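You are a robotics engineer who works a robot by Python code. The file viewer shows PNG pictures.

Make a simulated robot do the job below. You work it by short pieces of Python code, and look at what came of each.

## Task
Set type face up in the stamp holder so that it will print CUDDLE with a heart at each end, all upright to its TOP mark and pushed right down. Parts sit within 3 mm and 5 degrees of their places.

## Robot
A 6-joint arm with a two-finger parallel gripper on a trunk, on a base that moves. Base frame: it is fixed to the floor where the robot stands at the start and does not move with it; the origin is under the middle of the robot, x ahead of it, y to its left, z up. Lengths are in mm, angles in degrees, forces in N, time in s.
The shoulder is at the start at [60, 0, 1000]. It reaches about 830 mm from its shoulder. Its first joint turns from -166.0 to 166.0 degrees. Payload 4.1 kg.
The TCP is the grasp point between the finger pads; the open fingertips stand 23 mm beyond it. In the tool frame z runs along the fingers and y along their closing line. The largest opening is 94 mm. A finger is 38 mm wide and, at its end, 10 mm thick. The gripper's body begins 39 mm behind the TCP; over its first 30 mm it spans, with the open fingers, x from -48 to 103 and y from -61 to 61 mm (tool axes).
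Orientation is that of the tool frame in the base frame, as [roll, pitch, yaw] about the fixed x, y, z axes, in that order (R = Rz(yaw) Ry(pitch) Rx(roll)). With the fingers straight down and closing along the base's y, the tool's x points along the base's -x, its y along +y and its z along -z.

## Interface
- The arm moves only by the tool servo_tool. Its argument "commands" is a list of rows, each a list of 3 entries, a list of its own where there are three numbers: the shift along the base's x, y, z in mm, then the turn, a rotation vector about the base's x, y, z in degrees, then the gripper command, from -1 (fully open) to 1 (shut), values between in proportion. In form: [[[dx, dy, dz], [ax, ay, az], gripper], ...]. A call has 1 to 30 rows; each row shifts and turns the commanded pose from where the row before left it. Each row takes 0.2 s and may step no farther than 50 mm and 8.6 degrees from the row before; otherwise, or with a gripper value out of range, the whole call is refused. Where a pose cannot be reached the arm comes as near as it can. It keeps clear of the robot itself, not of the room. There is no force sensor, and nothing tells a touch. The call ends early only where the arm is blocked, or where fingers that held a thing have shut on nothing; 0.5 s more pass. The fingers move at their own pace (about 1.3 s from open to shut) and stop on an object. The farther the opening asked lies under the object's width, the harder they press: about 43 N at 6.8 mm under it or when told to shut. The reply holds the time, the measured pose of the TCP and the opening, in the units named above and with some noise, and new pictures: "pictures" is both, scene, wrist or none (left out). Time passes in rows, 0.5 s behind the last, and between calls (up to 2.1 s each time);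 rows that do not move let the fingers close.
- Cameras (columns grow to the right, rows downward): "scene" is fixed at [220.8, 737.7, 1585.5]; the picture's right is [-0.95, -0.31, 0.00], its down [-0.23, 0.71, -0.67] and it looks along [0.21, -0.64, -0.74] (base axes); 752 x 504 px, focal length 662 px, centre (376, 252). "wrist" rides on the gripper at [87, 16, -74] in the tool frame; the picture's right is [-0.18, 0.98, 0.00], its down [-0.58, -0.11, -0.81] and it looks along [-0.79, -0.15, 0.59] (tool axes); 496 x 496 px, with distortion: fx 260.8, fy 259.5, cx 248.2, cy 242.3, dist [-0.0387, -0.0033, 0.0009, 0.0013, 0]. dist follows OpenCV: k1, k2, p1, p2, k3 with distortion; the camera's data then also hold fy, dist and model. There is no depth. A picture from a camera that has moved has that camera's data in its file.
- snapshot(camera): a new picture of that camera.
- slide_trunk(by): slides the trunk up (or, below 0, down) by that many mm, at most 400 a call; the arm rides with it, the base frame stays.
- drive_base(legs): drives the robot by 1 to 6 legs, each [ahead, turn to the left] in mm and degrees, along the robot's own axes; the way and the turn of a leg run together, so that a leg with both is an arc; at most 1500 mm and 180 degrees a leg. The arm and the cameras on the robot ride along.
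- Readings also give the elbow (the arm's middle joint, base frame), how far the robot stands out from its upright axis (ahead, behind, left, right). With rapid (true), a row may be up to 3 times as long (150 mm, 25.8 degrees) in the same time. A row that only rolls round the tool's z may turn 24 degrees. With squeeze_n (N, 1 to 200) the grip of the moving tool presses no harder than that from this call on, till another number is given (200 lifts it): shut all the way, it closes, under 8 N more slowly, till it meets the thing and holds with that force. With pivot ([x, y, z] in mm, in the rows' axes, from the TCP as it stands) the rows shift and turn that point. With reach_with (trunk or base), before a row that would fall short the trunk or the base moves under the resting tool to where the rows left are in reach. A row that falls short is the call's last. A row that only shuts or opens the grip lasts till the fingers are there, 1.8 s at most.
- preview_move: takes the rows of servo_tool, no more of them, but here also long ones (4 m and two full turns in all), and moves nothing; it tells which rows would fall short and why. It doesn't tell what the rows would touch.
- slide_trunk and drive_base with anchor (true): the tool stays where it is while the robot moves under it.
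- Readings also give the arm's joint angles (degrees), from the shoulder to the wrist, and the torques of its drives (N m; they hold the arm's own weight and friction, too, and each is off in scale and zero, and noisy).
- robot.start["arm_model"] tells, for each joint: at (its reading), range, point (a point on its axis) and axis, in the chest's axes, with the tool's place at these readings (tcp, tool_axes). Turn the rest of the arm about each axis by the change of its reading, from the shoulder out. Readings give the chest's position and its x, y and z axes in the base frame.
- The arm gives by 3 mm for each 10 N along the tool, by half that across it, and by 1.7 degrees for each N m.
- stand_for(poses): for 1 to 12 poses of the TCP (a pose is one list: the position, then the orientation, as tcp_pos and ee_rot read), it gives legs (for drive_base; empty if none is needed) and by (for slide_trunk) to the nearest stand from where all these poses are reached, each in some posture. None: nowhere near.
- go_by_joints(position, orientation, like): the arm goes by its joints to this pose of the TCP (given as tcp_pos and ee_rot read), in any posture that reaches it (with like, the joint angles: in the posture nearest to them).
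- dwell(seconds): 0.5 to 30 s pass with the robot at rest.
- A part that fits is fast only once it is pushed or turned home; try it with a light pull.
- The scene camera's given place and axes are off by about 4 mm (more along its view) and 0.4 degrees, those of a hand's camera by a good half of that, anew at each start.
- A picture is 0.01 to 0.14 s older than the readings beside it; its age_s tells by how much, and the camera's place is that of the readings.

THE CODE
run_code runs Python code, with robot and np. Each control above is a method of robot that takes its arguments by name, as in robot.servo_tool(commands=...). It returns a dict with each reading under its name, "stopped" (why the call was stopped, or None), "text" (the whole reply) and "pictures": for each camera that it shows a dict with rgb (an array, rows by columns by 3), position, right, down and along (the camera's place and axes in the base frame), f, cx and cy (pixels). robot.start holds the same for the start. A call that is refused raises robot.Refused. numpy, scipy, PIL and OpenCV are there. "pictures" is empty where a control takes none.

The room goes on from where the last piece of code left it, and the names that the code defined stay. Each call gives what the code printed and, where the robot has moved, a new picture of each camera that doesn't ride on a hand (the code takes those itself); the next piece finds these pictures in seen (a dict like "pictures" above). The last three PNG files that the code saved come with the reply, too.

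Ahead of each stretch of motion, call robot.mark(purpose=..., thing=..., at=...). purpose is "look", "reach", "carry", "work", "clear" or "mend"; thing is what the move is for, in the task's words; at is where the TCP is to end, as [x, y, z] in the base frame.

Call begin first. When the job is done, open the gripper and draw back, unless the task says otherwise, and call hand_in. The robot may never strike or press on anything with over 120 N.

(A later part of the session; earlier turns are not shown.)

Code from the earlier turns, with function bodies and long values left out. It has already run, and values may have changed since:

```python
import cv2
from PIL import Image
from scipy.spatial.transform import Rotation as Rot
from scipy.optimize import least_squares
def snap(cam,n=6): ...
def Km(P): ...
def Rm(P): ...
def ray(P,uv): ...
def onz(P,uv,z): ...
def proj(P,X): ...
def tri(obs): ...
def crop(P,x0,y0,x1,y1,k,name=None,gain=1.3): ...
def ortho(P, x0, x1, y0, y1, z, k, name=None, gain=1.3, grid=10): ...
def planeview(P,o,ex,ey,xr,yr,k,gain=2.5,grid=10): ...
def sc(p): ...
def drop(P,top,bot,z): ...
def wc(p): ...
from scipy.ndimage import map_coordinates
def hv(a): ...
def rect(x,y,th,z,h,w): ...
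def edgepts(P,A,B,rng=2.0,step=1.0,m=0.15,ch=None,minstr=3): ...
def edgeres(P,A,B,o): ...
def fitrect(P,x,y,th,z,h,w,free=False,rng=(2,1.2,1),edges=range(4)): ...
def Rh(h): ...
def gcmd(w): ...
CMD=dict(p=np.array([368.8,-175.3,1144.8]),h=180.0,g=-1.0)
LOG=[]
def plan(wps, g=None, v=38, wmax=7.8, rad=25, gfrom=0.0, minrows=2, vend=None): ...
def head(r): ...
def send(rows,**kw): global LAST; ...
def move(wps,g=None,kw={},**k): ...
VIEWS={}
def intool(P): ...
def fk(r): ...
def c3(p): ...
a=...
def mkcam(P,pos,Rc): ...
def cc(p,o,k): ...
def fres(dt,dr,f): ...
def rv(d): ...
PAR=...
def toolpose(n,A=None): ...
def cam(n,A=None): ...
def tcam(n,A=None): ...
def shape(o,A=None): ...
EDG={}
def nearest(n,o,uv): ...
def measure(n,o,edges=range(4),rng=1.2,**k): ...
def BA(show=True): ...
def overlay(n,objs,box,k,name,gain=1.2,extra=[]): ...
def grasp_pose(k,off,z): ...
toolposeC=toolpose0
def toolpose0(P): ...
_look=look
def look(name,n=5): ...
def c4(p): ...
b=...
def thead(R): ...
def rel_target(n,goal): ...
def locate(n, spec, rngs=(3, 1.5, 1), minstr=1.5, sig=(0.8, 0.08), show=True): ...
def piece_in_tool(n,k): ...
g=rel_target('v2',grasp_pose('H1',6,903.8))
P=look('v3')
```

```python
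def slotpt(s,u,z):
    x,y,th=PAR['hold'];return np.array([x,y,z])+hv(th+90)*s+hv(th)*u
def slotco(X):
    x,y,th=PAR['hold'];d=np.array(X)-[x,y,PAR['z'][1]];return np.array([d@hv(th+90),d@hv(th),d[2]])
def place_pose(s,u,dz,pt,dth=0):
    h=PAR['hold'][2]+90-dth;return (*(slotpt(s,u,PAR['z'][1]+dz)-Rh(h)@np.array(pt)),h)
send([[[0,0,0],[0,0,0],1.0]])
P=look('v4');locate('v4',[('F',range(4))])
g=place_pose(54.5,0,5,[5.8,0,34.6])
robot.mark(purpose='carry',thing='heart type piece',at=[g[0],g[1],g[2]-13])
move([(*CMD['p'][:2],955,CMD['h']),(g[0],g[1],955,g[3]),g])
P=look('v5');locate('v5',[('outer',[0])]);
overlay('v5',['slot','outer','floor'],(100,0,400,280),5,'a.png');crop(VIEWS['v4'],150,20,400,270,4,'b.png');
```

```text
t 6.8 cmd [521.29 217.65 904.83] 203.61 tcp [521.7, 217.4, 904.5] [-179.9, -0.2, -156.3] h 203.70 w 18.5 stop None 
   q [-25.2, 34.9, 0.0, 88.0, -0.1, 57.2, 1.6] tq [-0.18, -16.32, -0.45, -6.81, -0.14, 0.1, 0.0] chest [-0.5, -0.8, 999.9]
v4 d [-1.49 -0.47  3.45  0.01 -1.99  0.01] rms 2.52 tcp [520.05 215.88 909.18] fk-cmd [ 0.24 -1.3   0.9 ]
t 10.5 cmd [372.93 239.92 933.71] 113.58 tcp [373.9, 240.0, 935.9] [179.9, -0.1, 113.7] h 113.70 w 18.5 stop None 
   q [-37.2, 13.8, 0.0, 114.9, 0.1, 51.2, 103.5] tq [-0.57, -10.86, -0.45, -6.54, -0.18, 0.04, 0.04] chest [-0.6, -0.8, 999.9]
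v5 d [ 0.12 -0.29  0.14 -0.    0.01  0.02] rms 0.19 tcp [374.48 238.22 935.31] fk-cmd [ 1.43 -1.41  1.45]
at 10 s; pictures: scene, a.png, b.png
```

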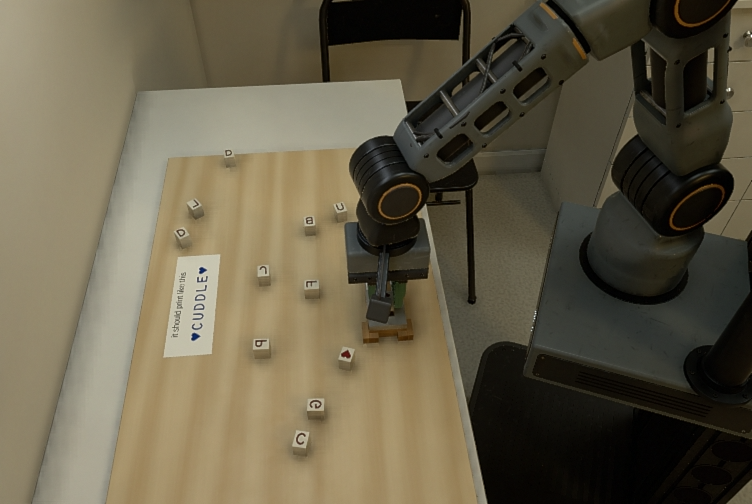

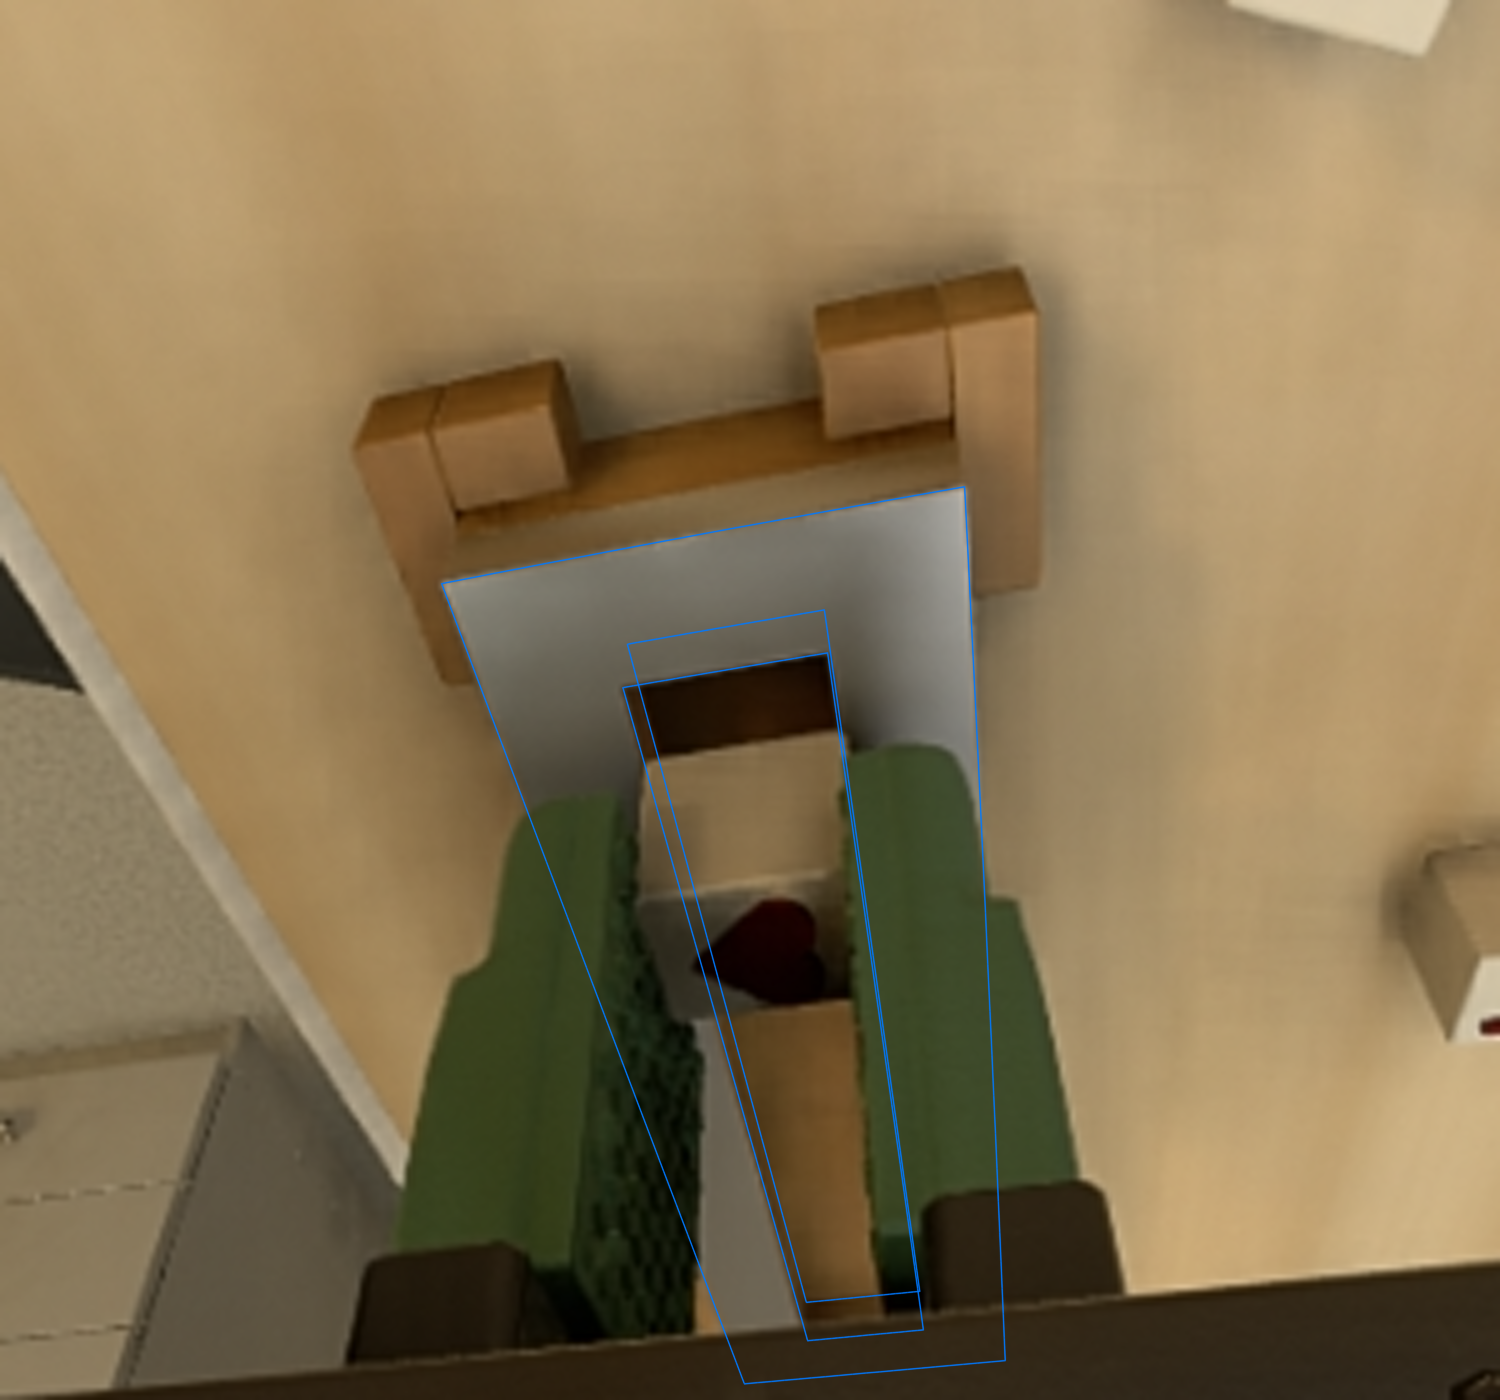

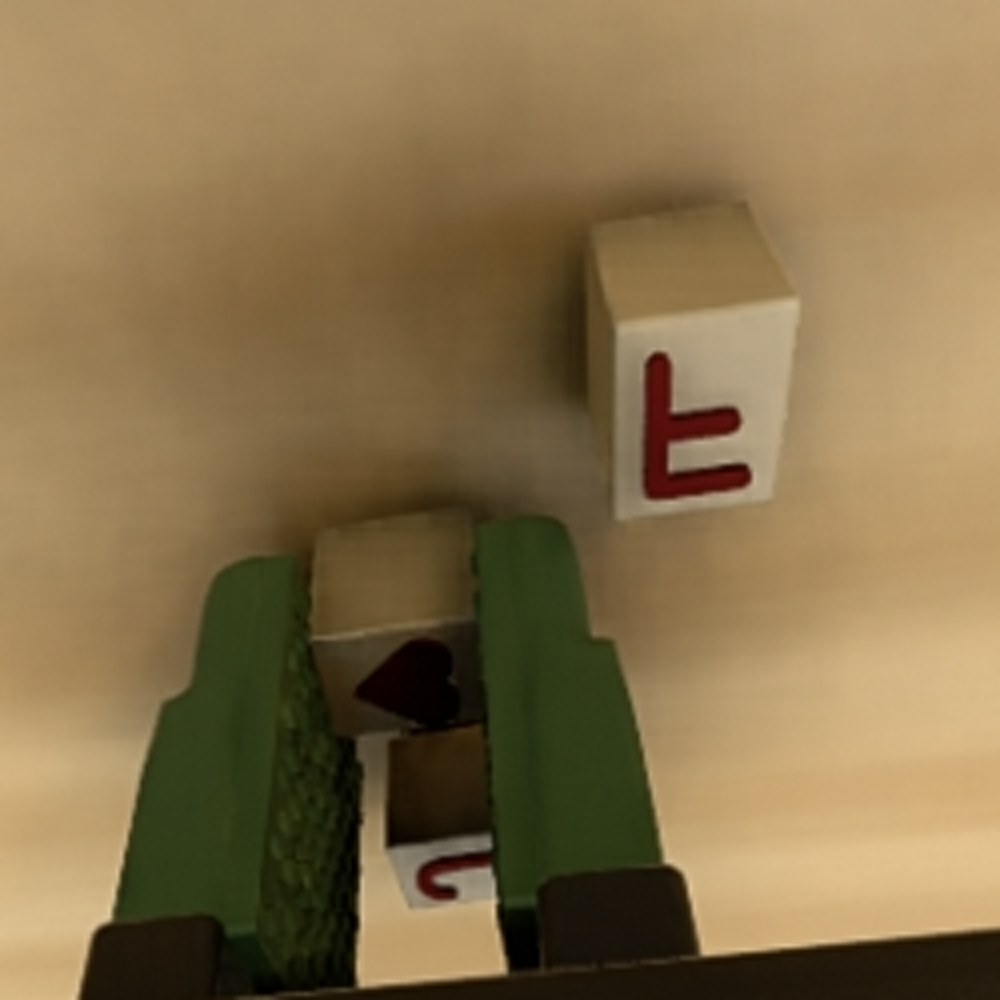

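```python
def dropview(n):
    for k in [k for k in EDG if k[0]==n]: EDG.pop(k)
    PAR.pop('v'+n,None)
dropview('v4')
def gripmask(n,boxes=[]):
    rgb=VIEWS[n]['rgb'];m=((rgb[...,1]>rgb[...,0]*1.12)&(rgb[...,1]>rgb[...,2]*1.25)).astype(np.uint8)
    m=cv2.morphologyEx(m,cv2.MORPH_OPEN,np.ones((3,3),np.uint8));m=cv2.morphologyEx(m,cv2.MORPH_CLOSE,np.ones((5,5),np.uint8))
    m[232:]=1
    for b in boxes: cv2.fillConvexPoly(m,cv2.convexHull(np.round(b).astype(np.int32)),1)
    VIEWS[n]['mask']=cv2.dilate(m,np.ones((7,7),np.uint8))
def measure(n,o,edges=range(4),rng=1.2,**k):
    P=VIEWS[n];C=cam(n);c=shape(o)
    for i in edges:
        if o in('slot','outer') and 'mask' in P and i%2: e=edgepts2(C,c[i],c[(i+1)%4],rng,**k)
        else: e=edgepts(C,c[i],c[(i+1)%4],rng,**k)
        if 'mask' in P and len(e): e=e[P['mask'][np.round(e[:,2]).astype(int),np.round(e[:,1]).astype(int)]==0]
        if len(e)>=3: EDG[(n,o,i)]=e
        else: EDG.pop((n,o,i),None)
    P['spl']=C['spl']
def edgepts2(C,A,B,rng,**k):
    out=[]
    for a,b in[(.015,.25),(.25,.5),(.5,.75),(.75,.985)]:
        e=edgepts(C,A+(B-A)*a,A+(B-A)*b,rng,m=.01,step=1.5,**k);e[:,0]=a+(b-a)*e[:,0];out.append(e)
    return np.vstack(out)
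def heldbox(p,H=None,Wd=None):
    # p: x,y,z of bottom centre in tool frame, pitch about tool y (deg)
    H=H or PAR['dim'][4];Wd=Wd or PAR['dim'][5];Z=PAR['z'][3]
    v=np.array([[sx*Wd/2,sy*H/2,-sz*Z] for sz in(0,1) for sx,sy in[(1,-1),(1,1),(-1,1),(-1,-1)]])
    return v@rv([0,p[3] if len(p)>3 else 0,0]).T+p[:3]
HP=np.array([5.8,0,34.6])
gripmask('v5',[proj(tcam('v5'),heldbox(HP))])
locate('v5',[('outer',[0,1,3]),('slot',[0,1,3])],rngs=(2,1.2))
BA()
t,R=toolpose('v5');hb=heldbox(HP)@R.T+t
print(slotco(t+R@HP))
overlay('v5',['slot'],(200,115,300,215),12,'a.png',gain=1.6,extra=[hb[[0,1,5,4]],hb[4:]]);crop(VIEWS['v5'],200,115,300,215,12,'b.png',gain=1.8);
```

```text
v5 d [ 0.15 -0.38 -0.07  0.01  0.01  0.16] rms 0.27 tcp [374.51 238.13 935.09] fk-cmd [ 1.43 -1.41  1.45]
rms 0.5431913931253467
wc [-0.42 -2.03 -1.91  0.15 -0.15 -0.18] +- [0.32 0.19 0.38 0.07 0.1  0.09]
sc [ 7.46  1.61 -8.63 -0.04  0.61  0.25] +- [2.26 1.74 2.81 0.12 0.16 0.11]
f [  0.92 -28.    18.41] +- [0.12 0.24 0.13]
z [870.39 894.27   8.    20.47] +- [0.67 0.55 0.4  0.34]
hold [392.39 195.35  23.51] +- [0.39 0.34 0.11]
dim [ 20.37 128.48  47.85 155.52  19.49  15.34] +- [0.1  0.35 0.15 0.41 0.07 0.06]
pD1 [706.64  24.26 122.52] +- [1.04 0.97 2.14]
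pL [701.97 146.1  -34.69] +- [0.95 0.76 1.47]
pD2 [689.61 205.03 144.48] +- [0.91 0.7  1.42]
pB [526.68 124.57 117.55] +- [0.58 0.53 1.79]
pU [494.03  82.95 -51.8 ] +- [0.54 0.45 1.  ]
pE [451.03  78.94  20.5 ] +- [0.49 0.44 0.77]
pJ [549.9  232.02 116.81] +- [0.58 0.46 0.99]
pH1 [517.01 212.64 114.34] +- [0.5  0.36 0.45]
pF [479.08 233.22  22.62] +- [0.44 0.36 0.27]
pP [502.49 341.44  22.89] +- [0.54 0.54 0.84]
pH2 [397.07 321.66  93.05] +- [0.44 0.48 0.91]
pG [407.38 397.88  19.61] +- [0.54 0.63 1.15]
pC [406.95 442.73  99.24] +- [0.59 0.73 1.07]
vv1 [ 0.23 -0.38  0.51 -0.1  -0.   -0.02] +- [0.39 0.41 0.43 0.09 0.07 0.06]
vv0 [-0.85  0.3   0.12  0.05  0.02  0.05] +- [0.71 0.58 0.55 0.08 0.08 0.08]
vv2 [ 0.21 -0.01 -0.08  0.04 -0.05  0.03] +- [0.35 0.36 0.37 0.08 0.08 0.07]
vv3 [-0.02  0.27 -0.67  0.03  0.   -0.06] +- [0.36 0.37 0.4  0.08 0.08 0.09]
vv5 [ 0.15 -0.24  0.12  0.    0.01  0.07] +- [0.37 0.5  0.41 0.08 0.08 0.08]
[52.36  0.74  6.43]
at 10 s; pictures: a.png, b.png
```

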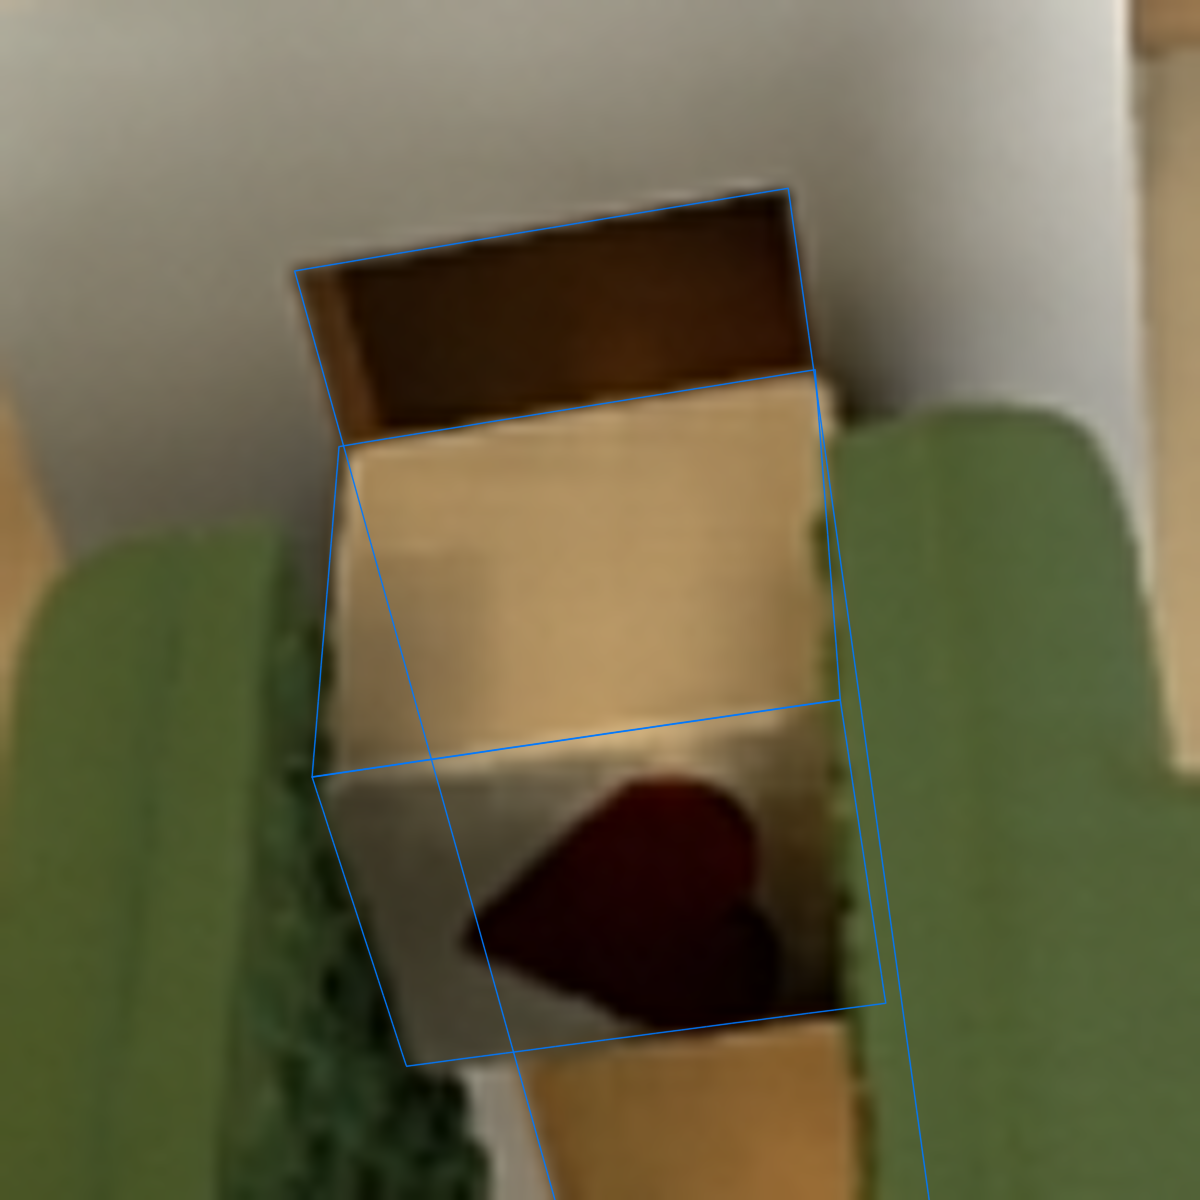

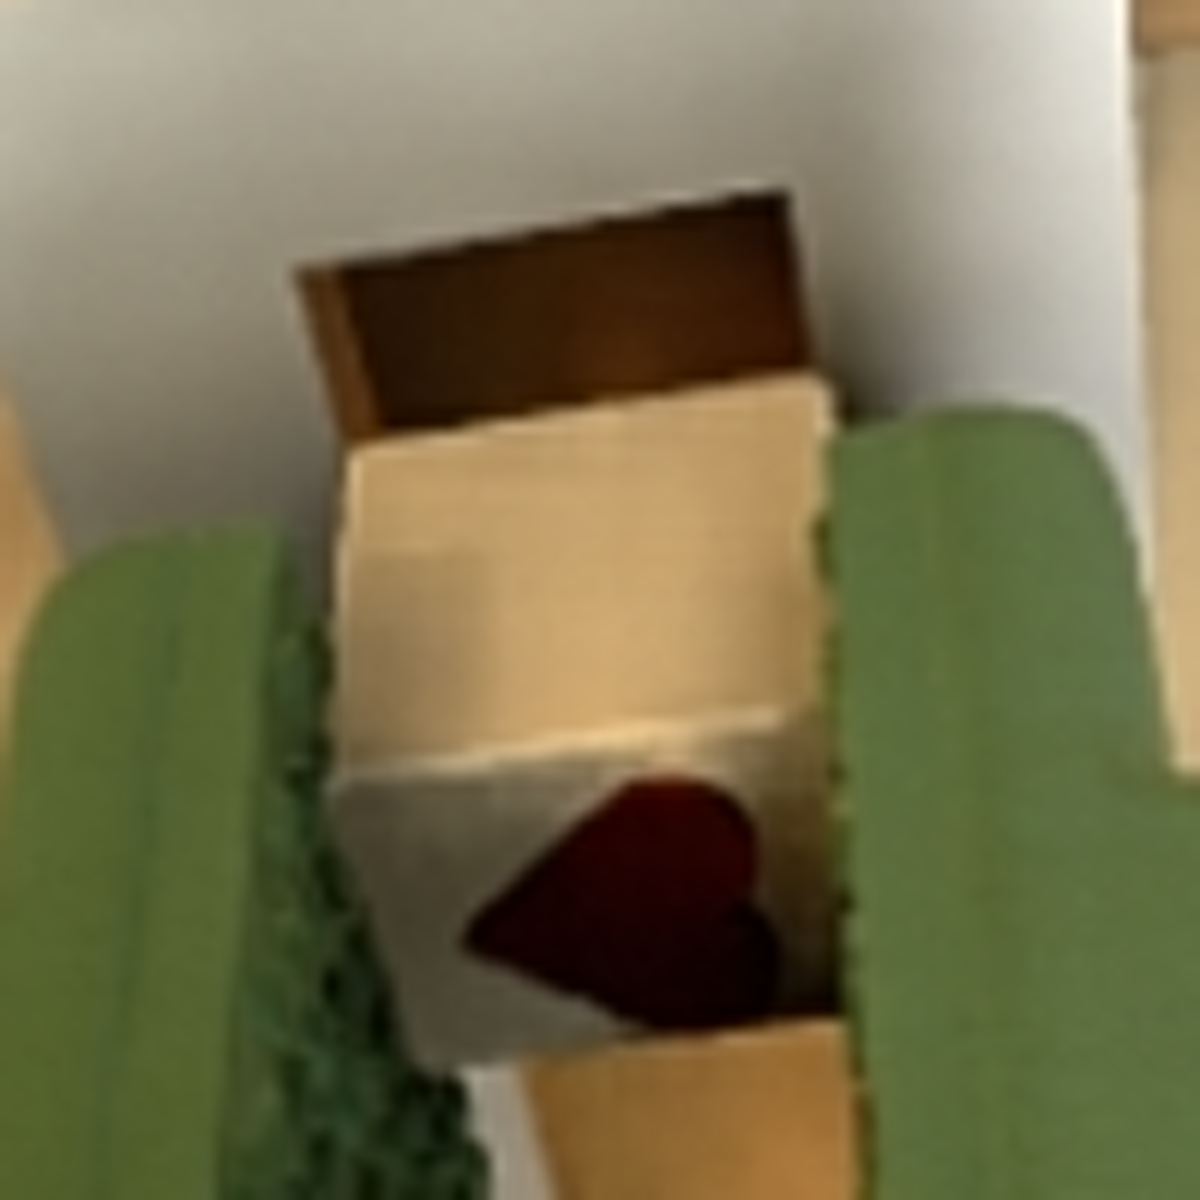

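```python
def fitheld(n,p0,rngs=(2,1.2,1)):
    C=tcam(n);p=np.array(p0,float)
    def segs(p):
        b=heldbox(p,19.6,15.5);return [(b[0],b[1]),(b[0],b[0]+(b[4]-b[0])*.6),(b[7],b[7]+(b[6]-b[7])*.9)]
    for r in rngs:
        ob=[edgepts(C,a,b,r) for a,b in segs(p)]
        def res(q): return np.concatenate([edgeres(C,a,b,o)/(.25*max(1,np.sqrt(len(o)/4))) for (a,b),o in zip(segs(q),ob) if len(o)]+[[(q[2]-p0[2])/.3]])
        q=least_squares(res,p,loss='soft_l1');p=q.x
    print('held',p,'rms %.2f'%np.sqrt(np.mean(q.fun**2)),[len(o) for o in ob]);return p
def ik(p,h,q0):
    idx=[0,1,3,4,5,6]
    def res(x):
        q=np.zeros(7);q[idx]=x;t,e=fk({'joint angles':q,'chest position':[-.5,-.8,999.9]})
        return np.r_[t-p,Rot.from_matrix(Rot.from_euler('xyz',e,degrees=True).as_matrix()@Rh(h).T).as_rotvec()*300]
    q=np.zeros(7);q[idx]=least_squares(res,np.array(q0)[idx]).x;return q
for c,h,r in LOG: print(np.array(r['joint angles'])-ik(c,h,r['joint angles']))
HP=fitheld('v5',HP)
def heldco(n,hp=None):
    hp=HP if hp is None else hp
    t,R=toolpose(n);s=slotco(t+R@hp);print('piece in slot coords',s,'dyaw %.2f'%(thead(R)-90-PAR['hold'][2]),'tilt',np.degrees([R[:,2]@hv(113.5),R[:,2]@hv(23.5)]));return s
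def to_slot(n,s,u,dz,turn=True):
    t,R=toolpose(n);c,h=VIEWS[n]['cmd'];d=slotpt(s,u,PAR['z'][1]+dz)-(t+R@HP)
    return (*(c+d),h+(PAR['hold'][2]+90-thead(R) if turn else 0))
heldco('v5')
move([to_slot('v5',54.3,0,1.2)],v=5)
P=look('v6');gripmask('v6',[proj(tcam('v6'),heldbox(HP))]);locate('v6',[('outer',[0,1,3]),('slot',[0,1,3])],rngs=(2,1.2));HP=fitheld('v6',HP);heldco('v6')
print(np.array(LAST['joint angles'])-ik(CMD['p'],CMD['h'],LAST['joint angles']))
def show(n,objs=['slot','outer'],box=(170,80,330,240),k=7,name='a.png',gain=1.5,held=True):
    t,R=toolpose(n);hb=heldbox(HP,19.6,15.5)@R.T+t
    a=overlay(n,objs,box,k,None,gain=gain,extra=[hb[[0,1,5,4]],hb[4:]] if held else []);Image.fromarray(a).save(name)
show('v6')
```

```text
[-0.03 -0.28  0.    0.18 -0.3   0.1   0.23]
[ 0.31  0.11  0.   -0.06  0.    0.14 -0.5 ]
[ 0.12 -0.08  0.   -0.03 -0.1   0.21 -0.11]
[ 0.12 -0.08  0.   -0.03 -0.1   0.21 -0.11]
[ 0.32 -0.15  0.   -0.08  0.1   0.13 -0.44]
held [ 5.93  0.49 34.15] rms 0.40 [28, 11, 24]
piece in slot coords [52.49  1.24  6.89] dyaw 0.20 tilt [0.11 0.07]
t 11.5 cmd [371.07 241.09 928.03] 113.38 tcp [370.9, 241.5, 929.7] [179.9, -0.1, 113.1] h 113.10 w 18.5 stop None 
   q [-37.6, 14.1, 0.0, 115.6, 0.0, 50.1, 104.3] tq [-1.1, -10.83, -0.48, -5.44, -0.07, 0.29, 0.02] chest [-0.4, -0.8, 999.9]
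v6 d [ 0.64 -0.46  0.17  0.01  0.01  0.04] rms 0.23 tcp [372.37 239.21 929.8 ] fk-cmd [ 0.66 -1.41  1.61]
held [ 5.97  0.51 34.09] rms 0.29 [28, 11, 25]
piece in slot coords [54.22 -0.23  1.45] dyaw -0.16 tilt [0.06 0.19]
[ 0.22 -0.32  0.    0.12  0.   -0.   -0.15]
at 11 s; pictures: scene, a.png
```

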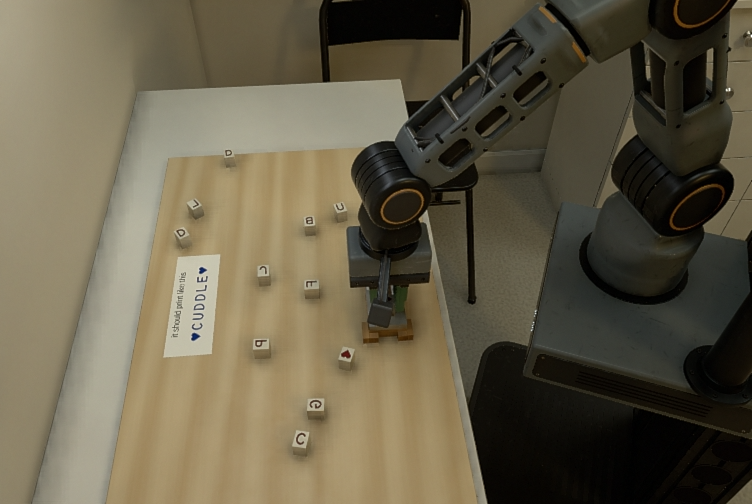

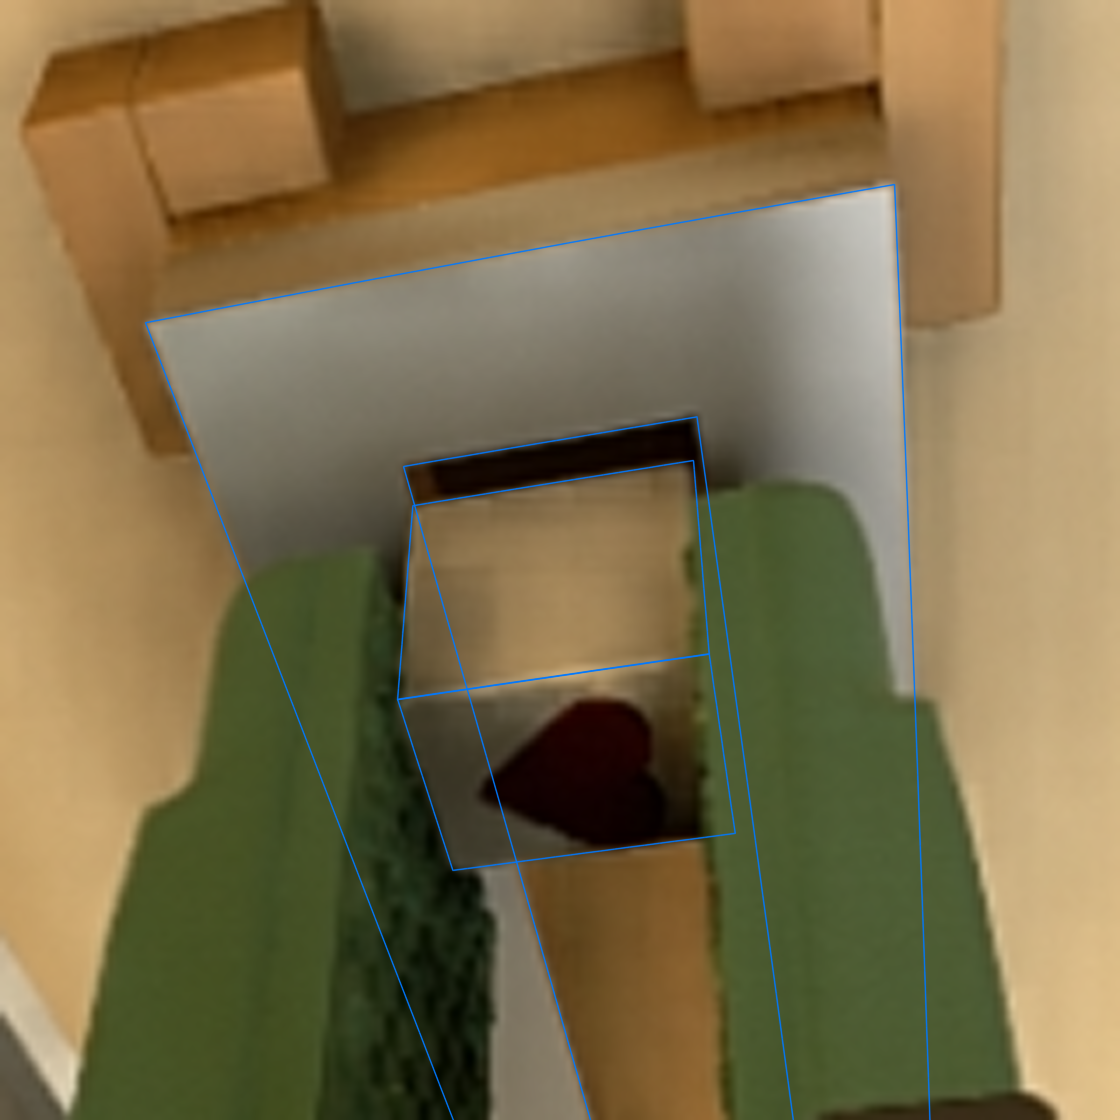

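```python
SET=[]
def boxpts(k): return np.vstack([shape(k),shape('_'+k)])
def setbox(s): 
    c=slotpt(s,0,0);return np.vstack([rect(c[0],c[1],PAR['hold'][2],z,19.6,15.5) for z in(PAR['z'][1],PAR['z'][1]-8+PAR['z'][3])])
def check(n,held=True,rngs=(2,1.2)):
    global HP
    P=look(n);gripmask(n,([proj(tcam(n),heldbox(HP))] if held else [])+[proj(cam(n),setbox(s)) for s in SET])
    locate(n,[('outer',[0,1,3]),('slot',[0,1,3])],rngs=rngs)
    if held: HP=fitheld(n,HP);return heldco(n)
move([to_slot('v6',54.6,0,-4.5,False)],v=4)
check('v7');show('v7')
```

```text
t 12.4 cmd [371.13 241.53 922.07] 113.38 tcp [371.3, 241.9, 921.8] [179.8, -0.1, 113.2] h 113.20 w 18.5 stop None 
   q [-37.8, 14.8, 0.0, 116.0, 0.0, 49.0, 104.6] tq [0.06, -10.43, -0.44, -4.49, 0.01, 0.85, -0.04] chest [-0.3, -0.7, 999.8]
v7 d [ 1.19 -0.03  0.5   0.01  0.01  0.06] rms 0.28 tcp [372.03 240.69 923.27] fk-cmd [-0.29 -0.81  0.69]
held [ 5.5   0.43 34.46] rms 0.77 [11, 6, 24]
piece in slot coords [55.24 -0.02 -5.45] dyaw -0.24 tilt [0.06 0.19]
at 12 s; pictures: scene, a.png
```

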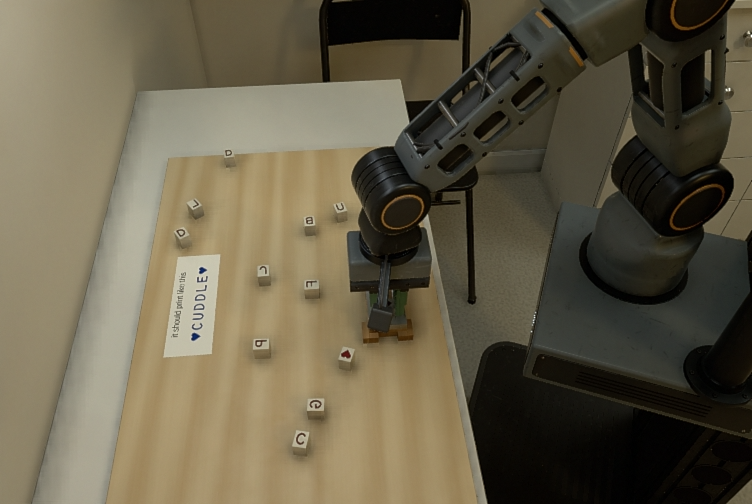

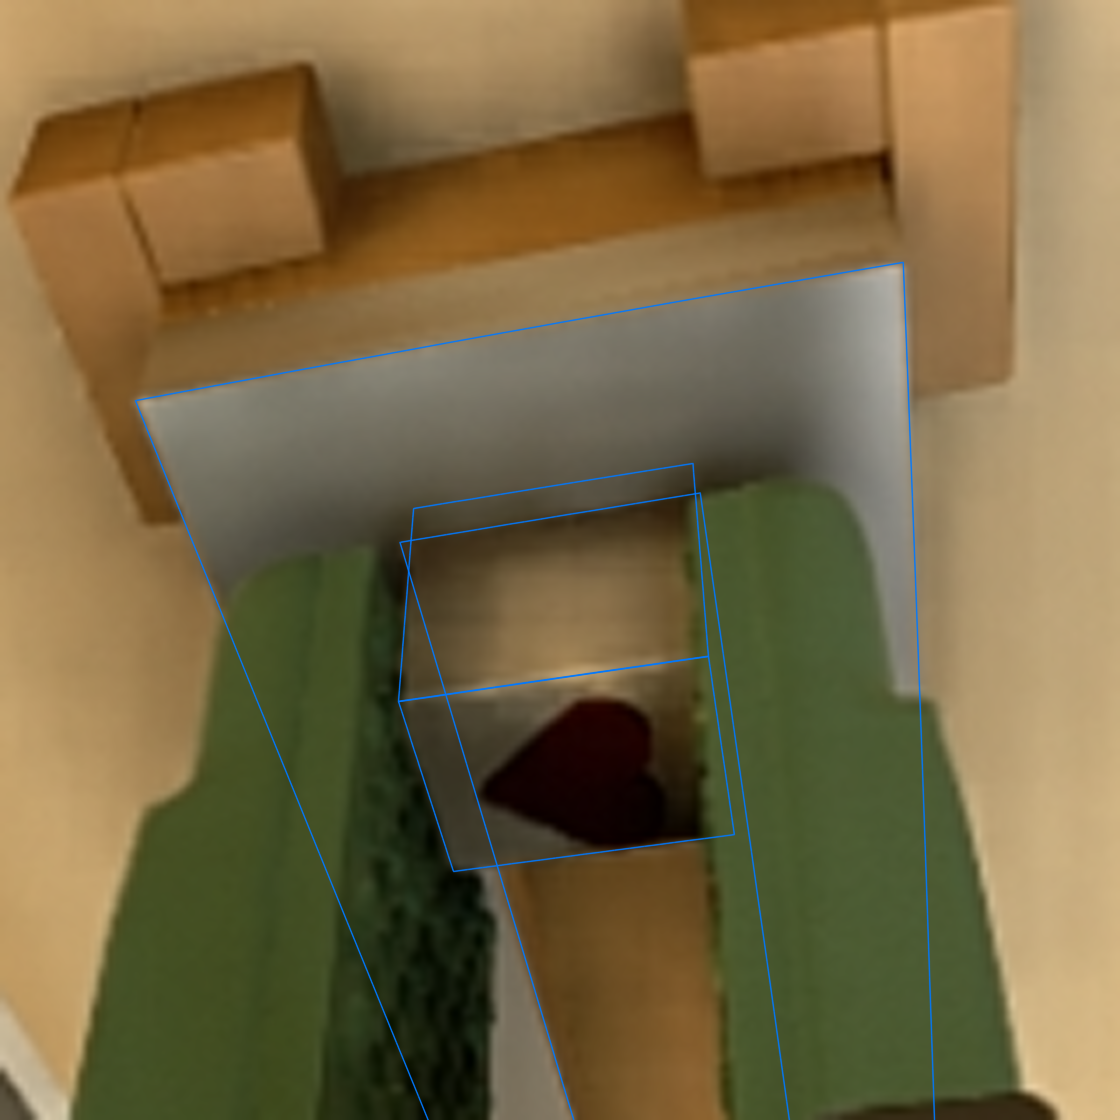

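```python
HP=np.array([5.95,.5,34.15])
def check(n,held=True,fit=True,rngs=(2,1.2)):
    global HP
    P=look(n);gripmask(n,([proj(tcam(n),heldbox(HP))] if held else [])+[proj(cam(n),setbox(s)) for s in SET])
    locate(n,[('outer',[0,1,3]),('slot',[0,1,3] if not SET and fit else [1,3])],rngs=rngs,sig=(1.5,.1))
    if held:
        if fit: HP=fitheld(n,HP)
        return heldco(n)
g=to_slot('v7',57.0,0,-10.5,False)
robot.mark(purpose='work',thing='heart type piece',at=list(g[:3]))
move([to_slot('v7',57.0,0,-6,False),g],v=3,rad=1)
check('v8',fit=False);show('v8')
```

```text
t 13.6 cmd [370.56 242.71 916.72] 113.38 tcp [371.0, 242.1, 920.9] [179.8, -0.1, 113.2] h 113.20 w 18.5 stop None 
   q [-37.9, 15.1, 0.0, 115.9, 0.0, 48.7, 104.6] tq [-0.49, -7.86, -0.44, -2.62, 0.1, 0.33, -0.01] chest [-0.6, -1.1, 1000.0]
v8 d [ 0.46 -0.74  0.26  0.    0.01  0.04] rms 0.23 tcp [371.8  241.24 921.65] fk-cmd [ 0.78 -0.73  4.68]
piece in slot coords [56.3   0.11 -6.75] dyaw -0.16 tilt [0.08 0.29]
at 14 s; pictures: scene, a.png
```

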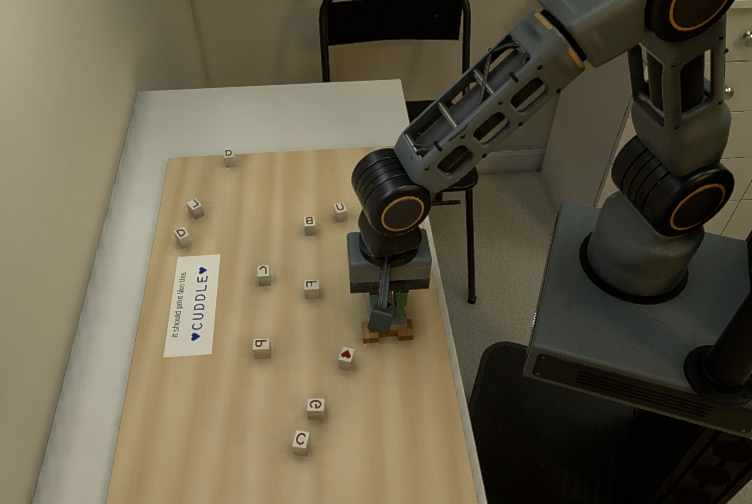

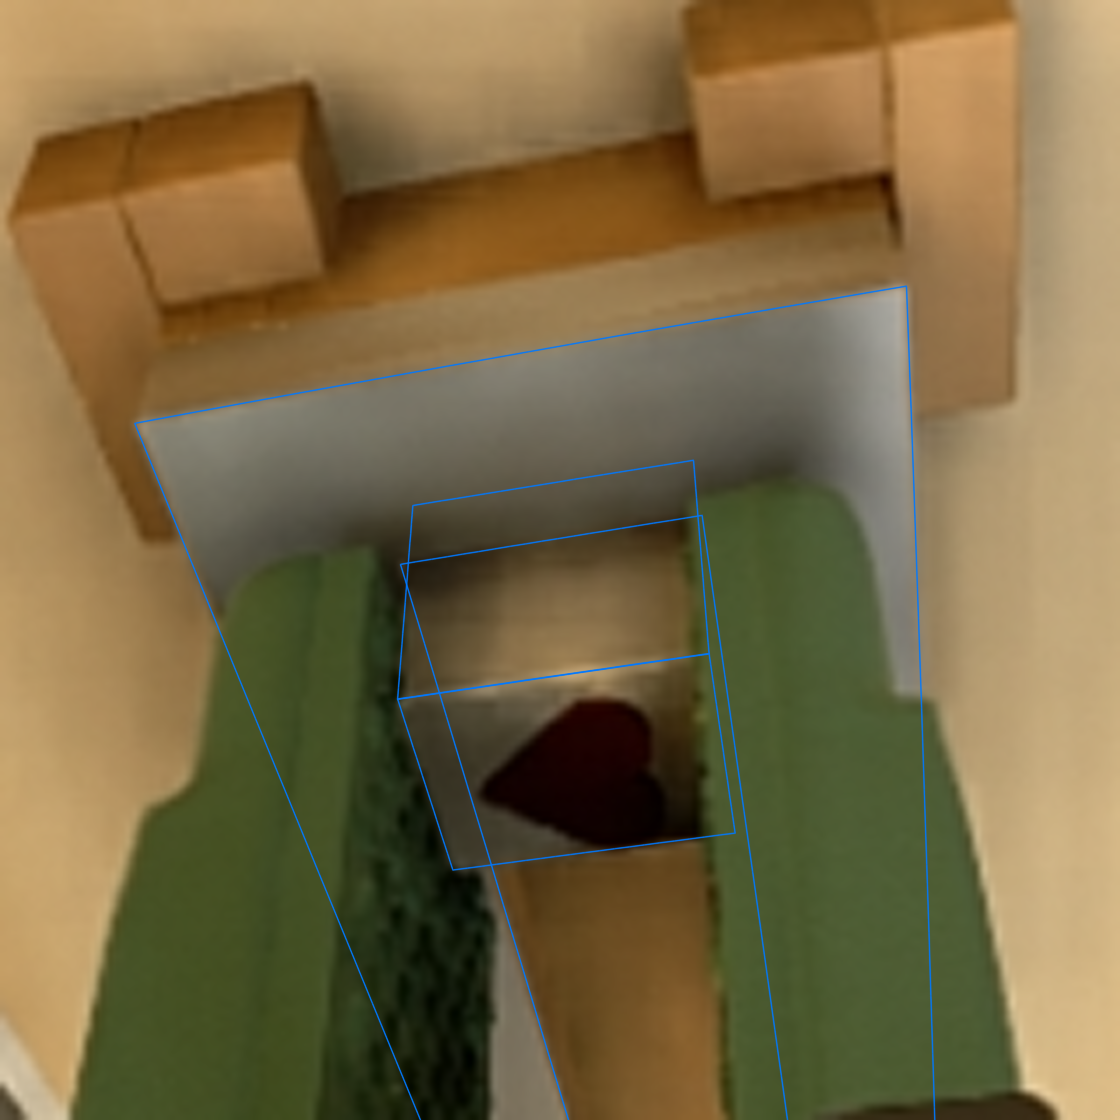

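```python
import matplotlib
d=PAR['dim']
def prof(n,A,B,zs):
    C=cam(n);out=[]
    for z in zs:
        X=A+(B-A)*np.linspace(0,1,30)[:,None]+[0,0,z];uv=proj(C,X)
        out.append([map_coordinates(VIEWS[n]['rgb'][...,c],[uv[:,1],uv[:,0]],order=3).mean() for c in range(3)])
    return np.array(out)
zs=np.arange(3,-15.1,-.5)
a=prof('v1',slotpt(-40,d[0]/2,PAR['z'][1]),slotpt(40,d[0]/2,PAR['z'][1]),zs)
b=prof('v1',slotpt(d[1]/2,-3,PAR['z'][1]),slotpt(d[1]/2,7,PAR['z'][1]),zs)
c=prof('v5',slotpt(-40,-d[0]/2,PAR['z'][1]),slotpt(0,-d[0]/2,PAR['z'][1]),zs)
e=prof('S0',slotpt(-d[1]/2,-6,PAR['z'][1]),slotpt(-d[1]/2,6,PAR['z'][1]),zs)
for i,z in enumerate(zs): print(z,a[i].round(),b[i].round(),c[i].round(),e[i].round())
crop(VIEWS['v1'],380,40,460,110,14,'a.png',gain=2);crop(VIEWS['v1'],230,80,310,150,14,'b.png',gain=2);crop(VIEWS['v8'],220,190,300,280,12,'c.png',gain=1.6);
```

```text
Traceback (most recent call last):
  File "code18", line 1, in <module>
    import matplotlib
ModuleNotFoundError: No module named 'matplotlib'
at 14 s; pictures: none, as the robot has not moved
```

```python
d=PAR['dim']
def prof(n,A,B,zs):
    C=cam(n);out=[]
    for z in zs:
        X=A+(B-A)*np.linspace(0,1,30)[:,None]+[0,0,z];uv=proj(C,X)
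        out.append([map_coordinates(VIEWS[n]['rgb'][...,c],[uv[:,1],uv[:,0]],order=1).mean() for c in range(3)])
    return np.array(out)
zs=np.arange(3,-15.1,-.5)
a=prof('v1',slotpt(-40,d[0]/2,PAR['z'][1]),slotpt(40,d[0]/2,PAR['z'][1]),zs)
b=prof('v1',slotpt(d[1]/2,-3,PAR['z'][1]),slotpt(d[1]/2,7,PAR['z'][1]),zs)
c=prof('v5',slotpt(-40,-d[0]/2,PAR['z'][1]),slotpt(0,-d[0]/2,PAR['z'][1]),zs)
e=prof('S0',slotpt(-d[1]/2,-6,PAR['z'][1]),slotpt(-d[1]/2,6,PAR['z'][1]),zs)
for i,z in enumerate(zs): print(z,a[i].round(),b[i].round(),c[i].round(),e[i].round())
crop(VIEWS['v1'],380,40,460,110,14,'a.png',gain=2);crop(VIEWS['v1'],230,80,310,150,14,'b.png',gain=2);crop(VIEWS['v8'],220,190,300,280,12,'c.png',gain=1.6);
```

```text
3.0 [165. 160. 153.] [163. 158. 153.] [91. 81. 64.] [104. 102.  91.]
2.5 [164. 159. 152.] [164. 160. 154.] [90. 79. 62.] [105. 103.  92.]
2.0 [164. 159. 153.] [166. 161. 155.] [88. 77. 59.] [106. 103.  92.]
1.5 [163. 157. 150.] [166. 160. 152.] [86. 74. 56.] [105. 101.  89.]
1.0 [157. 150. 141.] [159. 151. 142.] [83. 71. 52.] [98. 93. 80.]
0.5 [142. 133. 123.] [140. 131. 120.] [80. 67. 48.] [87. 81. 68.]
0.0 [117. 107.  94.] [114. 103.  89.] [77. 64. 44.] [77. 70. 55.]
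-0.5 [93. 80. 65.] [89. 76. 60.] [75. 60. 40.] [68. 59. 44.]
-1.0 [74. 60. 42.] [74. 58. 39.] [72. 57. 37.] [62. 52. 35.]
-1.5 [66. 50. 30.] [67. 50. 28.] [70. 54. 33.] [58. 47. 29.]
-2.0 [62. 44. 22.] [65. 47. 24.] [68. 52. 30.] [55. 43. 24.]
-2.5 [62. 43. 18.] [65. 46. 21.] [67. 50. 28.] [53. 40. 20.]
-3.0 [62. 43. 17.] [65. 46. 20.] [66. 49. 26.] [53. 39. 18.]
-3.5 [63. 43. 16.] [65. 46. 19.] [65. 48. 25.] [54. 40. 17.]
-4.0 [64. 44. 16.] [64. 45. 18.] [65. 47. 24.] [55. 40. 17.]
-4.5 [64. 43. 16.] [63. 44. 17.] [65. 47. 23.] [56. 40. 16.]
-5.0 [63. 43. 16.] [62. 43. 17.] [65. 47. 22.] [57. 40. 16.]
-5.5 [63. 42. 15.] [60. 42. 16.] [66. 47. 22.] [57. 40. 15.]
-6.0 [62. 42. 14.] [59. 40. 15.] [66. 47. 22.] [57. 40. 15.]
-6.5 [60. 40. 14.] [58. 39. 14.] [67. 47. 22.] [57. 40. 14.]
-7.0 [59. 40. 14.] [57. 38. 14.] [67. 48. 22.] [59. 42. 15.]
-7.5 [60. 40. 14.] [57. 39. 15.] [68. 48. 22.] [62. 44. 18.]
-8.0 [61. 41. 16.] [59. 41. 17.] [68. 48. 22.] [65. 47. 20.]
-8.5 [64. 44. 20.] [63. 45. 21.] [69. 49. 22.] [69. 50. 23.]
-9.0 [68. 48. 25.] [68. 49. 26.] [69. 49. 22.] [73. 54. 27.]
-9.5 [72. 52. 29.] [72. 54. 30.] [70. 50. 22.] [77. 58. 30.]
-10.0 [75. 55. 32.] [75. 56. 33.] [70. 50. 22.] [80. 61. 33.]
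-10.5 [76. 56. 34.] [76. 58. 34.] [70. 50. 23.] [84. 64. 35.]
-11.0 [78. 57. 35.] [77. 58. 35.] [71. 51. 23.] [85. 66. 37.]
-11.5 [79. 58. 36.] [78. 59. 36.] [71. 51. 23.] [86. 66. 37.]
-12.0 [81. 59. 38.] [79. 59. 36.] [71. 51. 23.] [86. 66. 37.]
-12.5 [83. 61. 39.] [80. 60. 37.] [71. 51. 23.] [87. 66. 37.]
-13.0 [85. 63. 41.] [81. 61. 38.] [71. 51. 23.] [87. 66. 37.]
-13.5 [88. 65. 43.] [82. 62. 39.] [71. 52. 23.] [87. 66. 36.]
-14.0 [91. 68. 45.] [83. 63. 40.] [72. 52. 23.] [87. 66. 36.]
-14.5 [94. 70. 47.] [85. 65. 42.] [72. 52. 23.] [87. 66. 36.]
-15.0 [96. 72. 48.] [86. 66. 44.] [72. 52. 23.] [87. 66. 36.]
at 14 s; pictures: a.png, b.png, c.png
```

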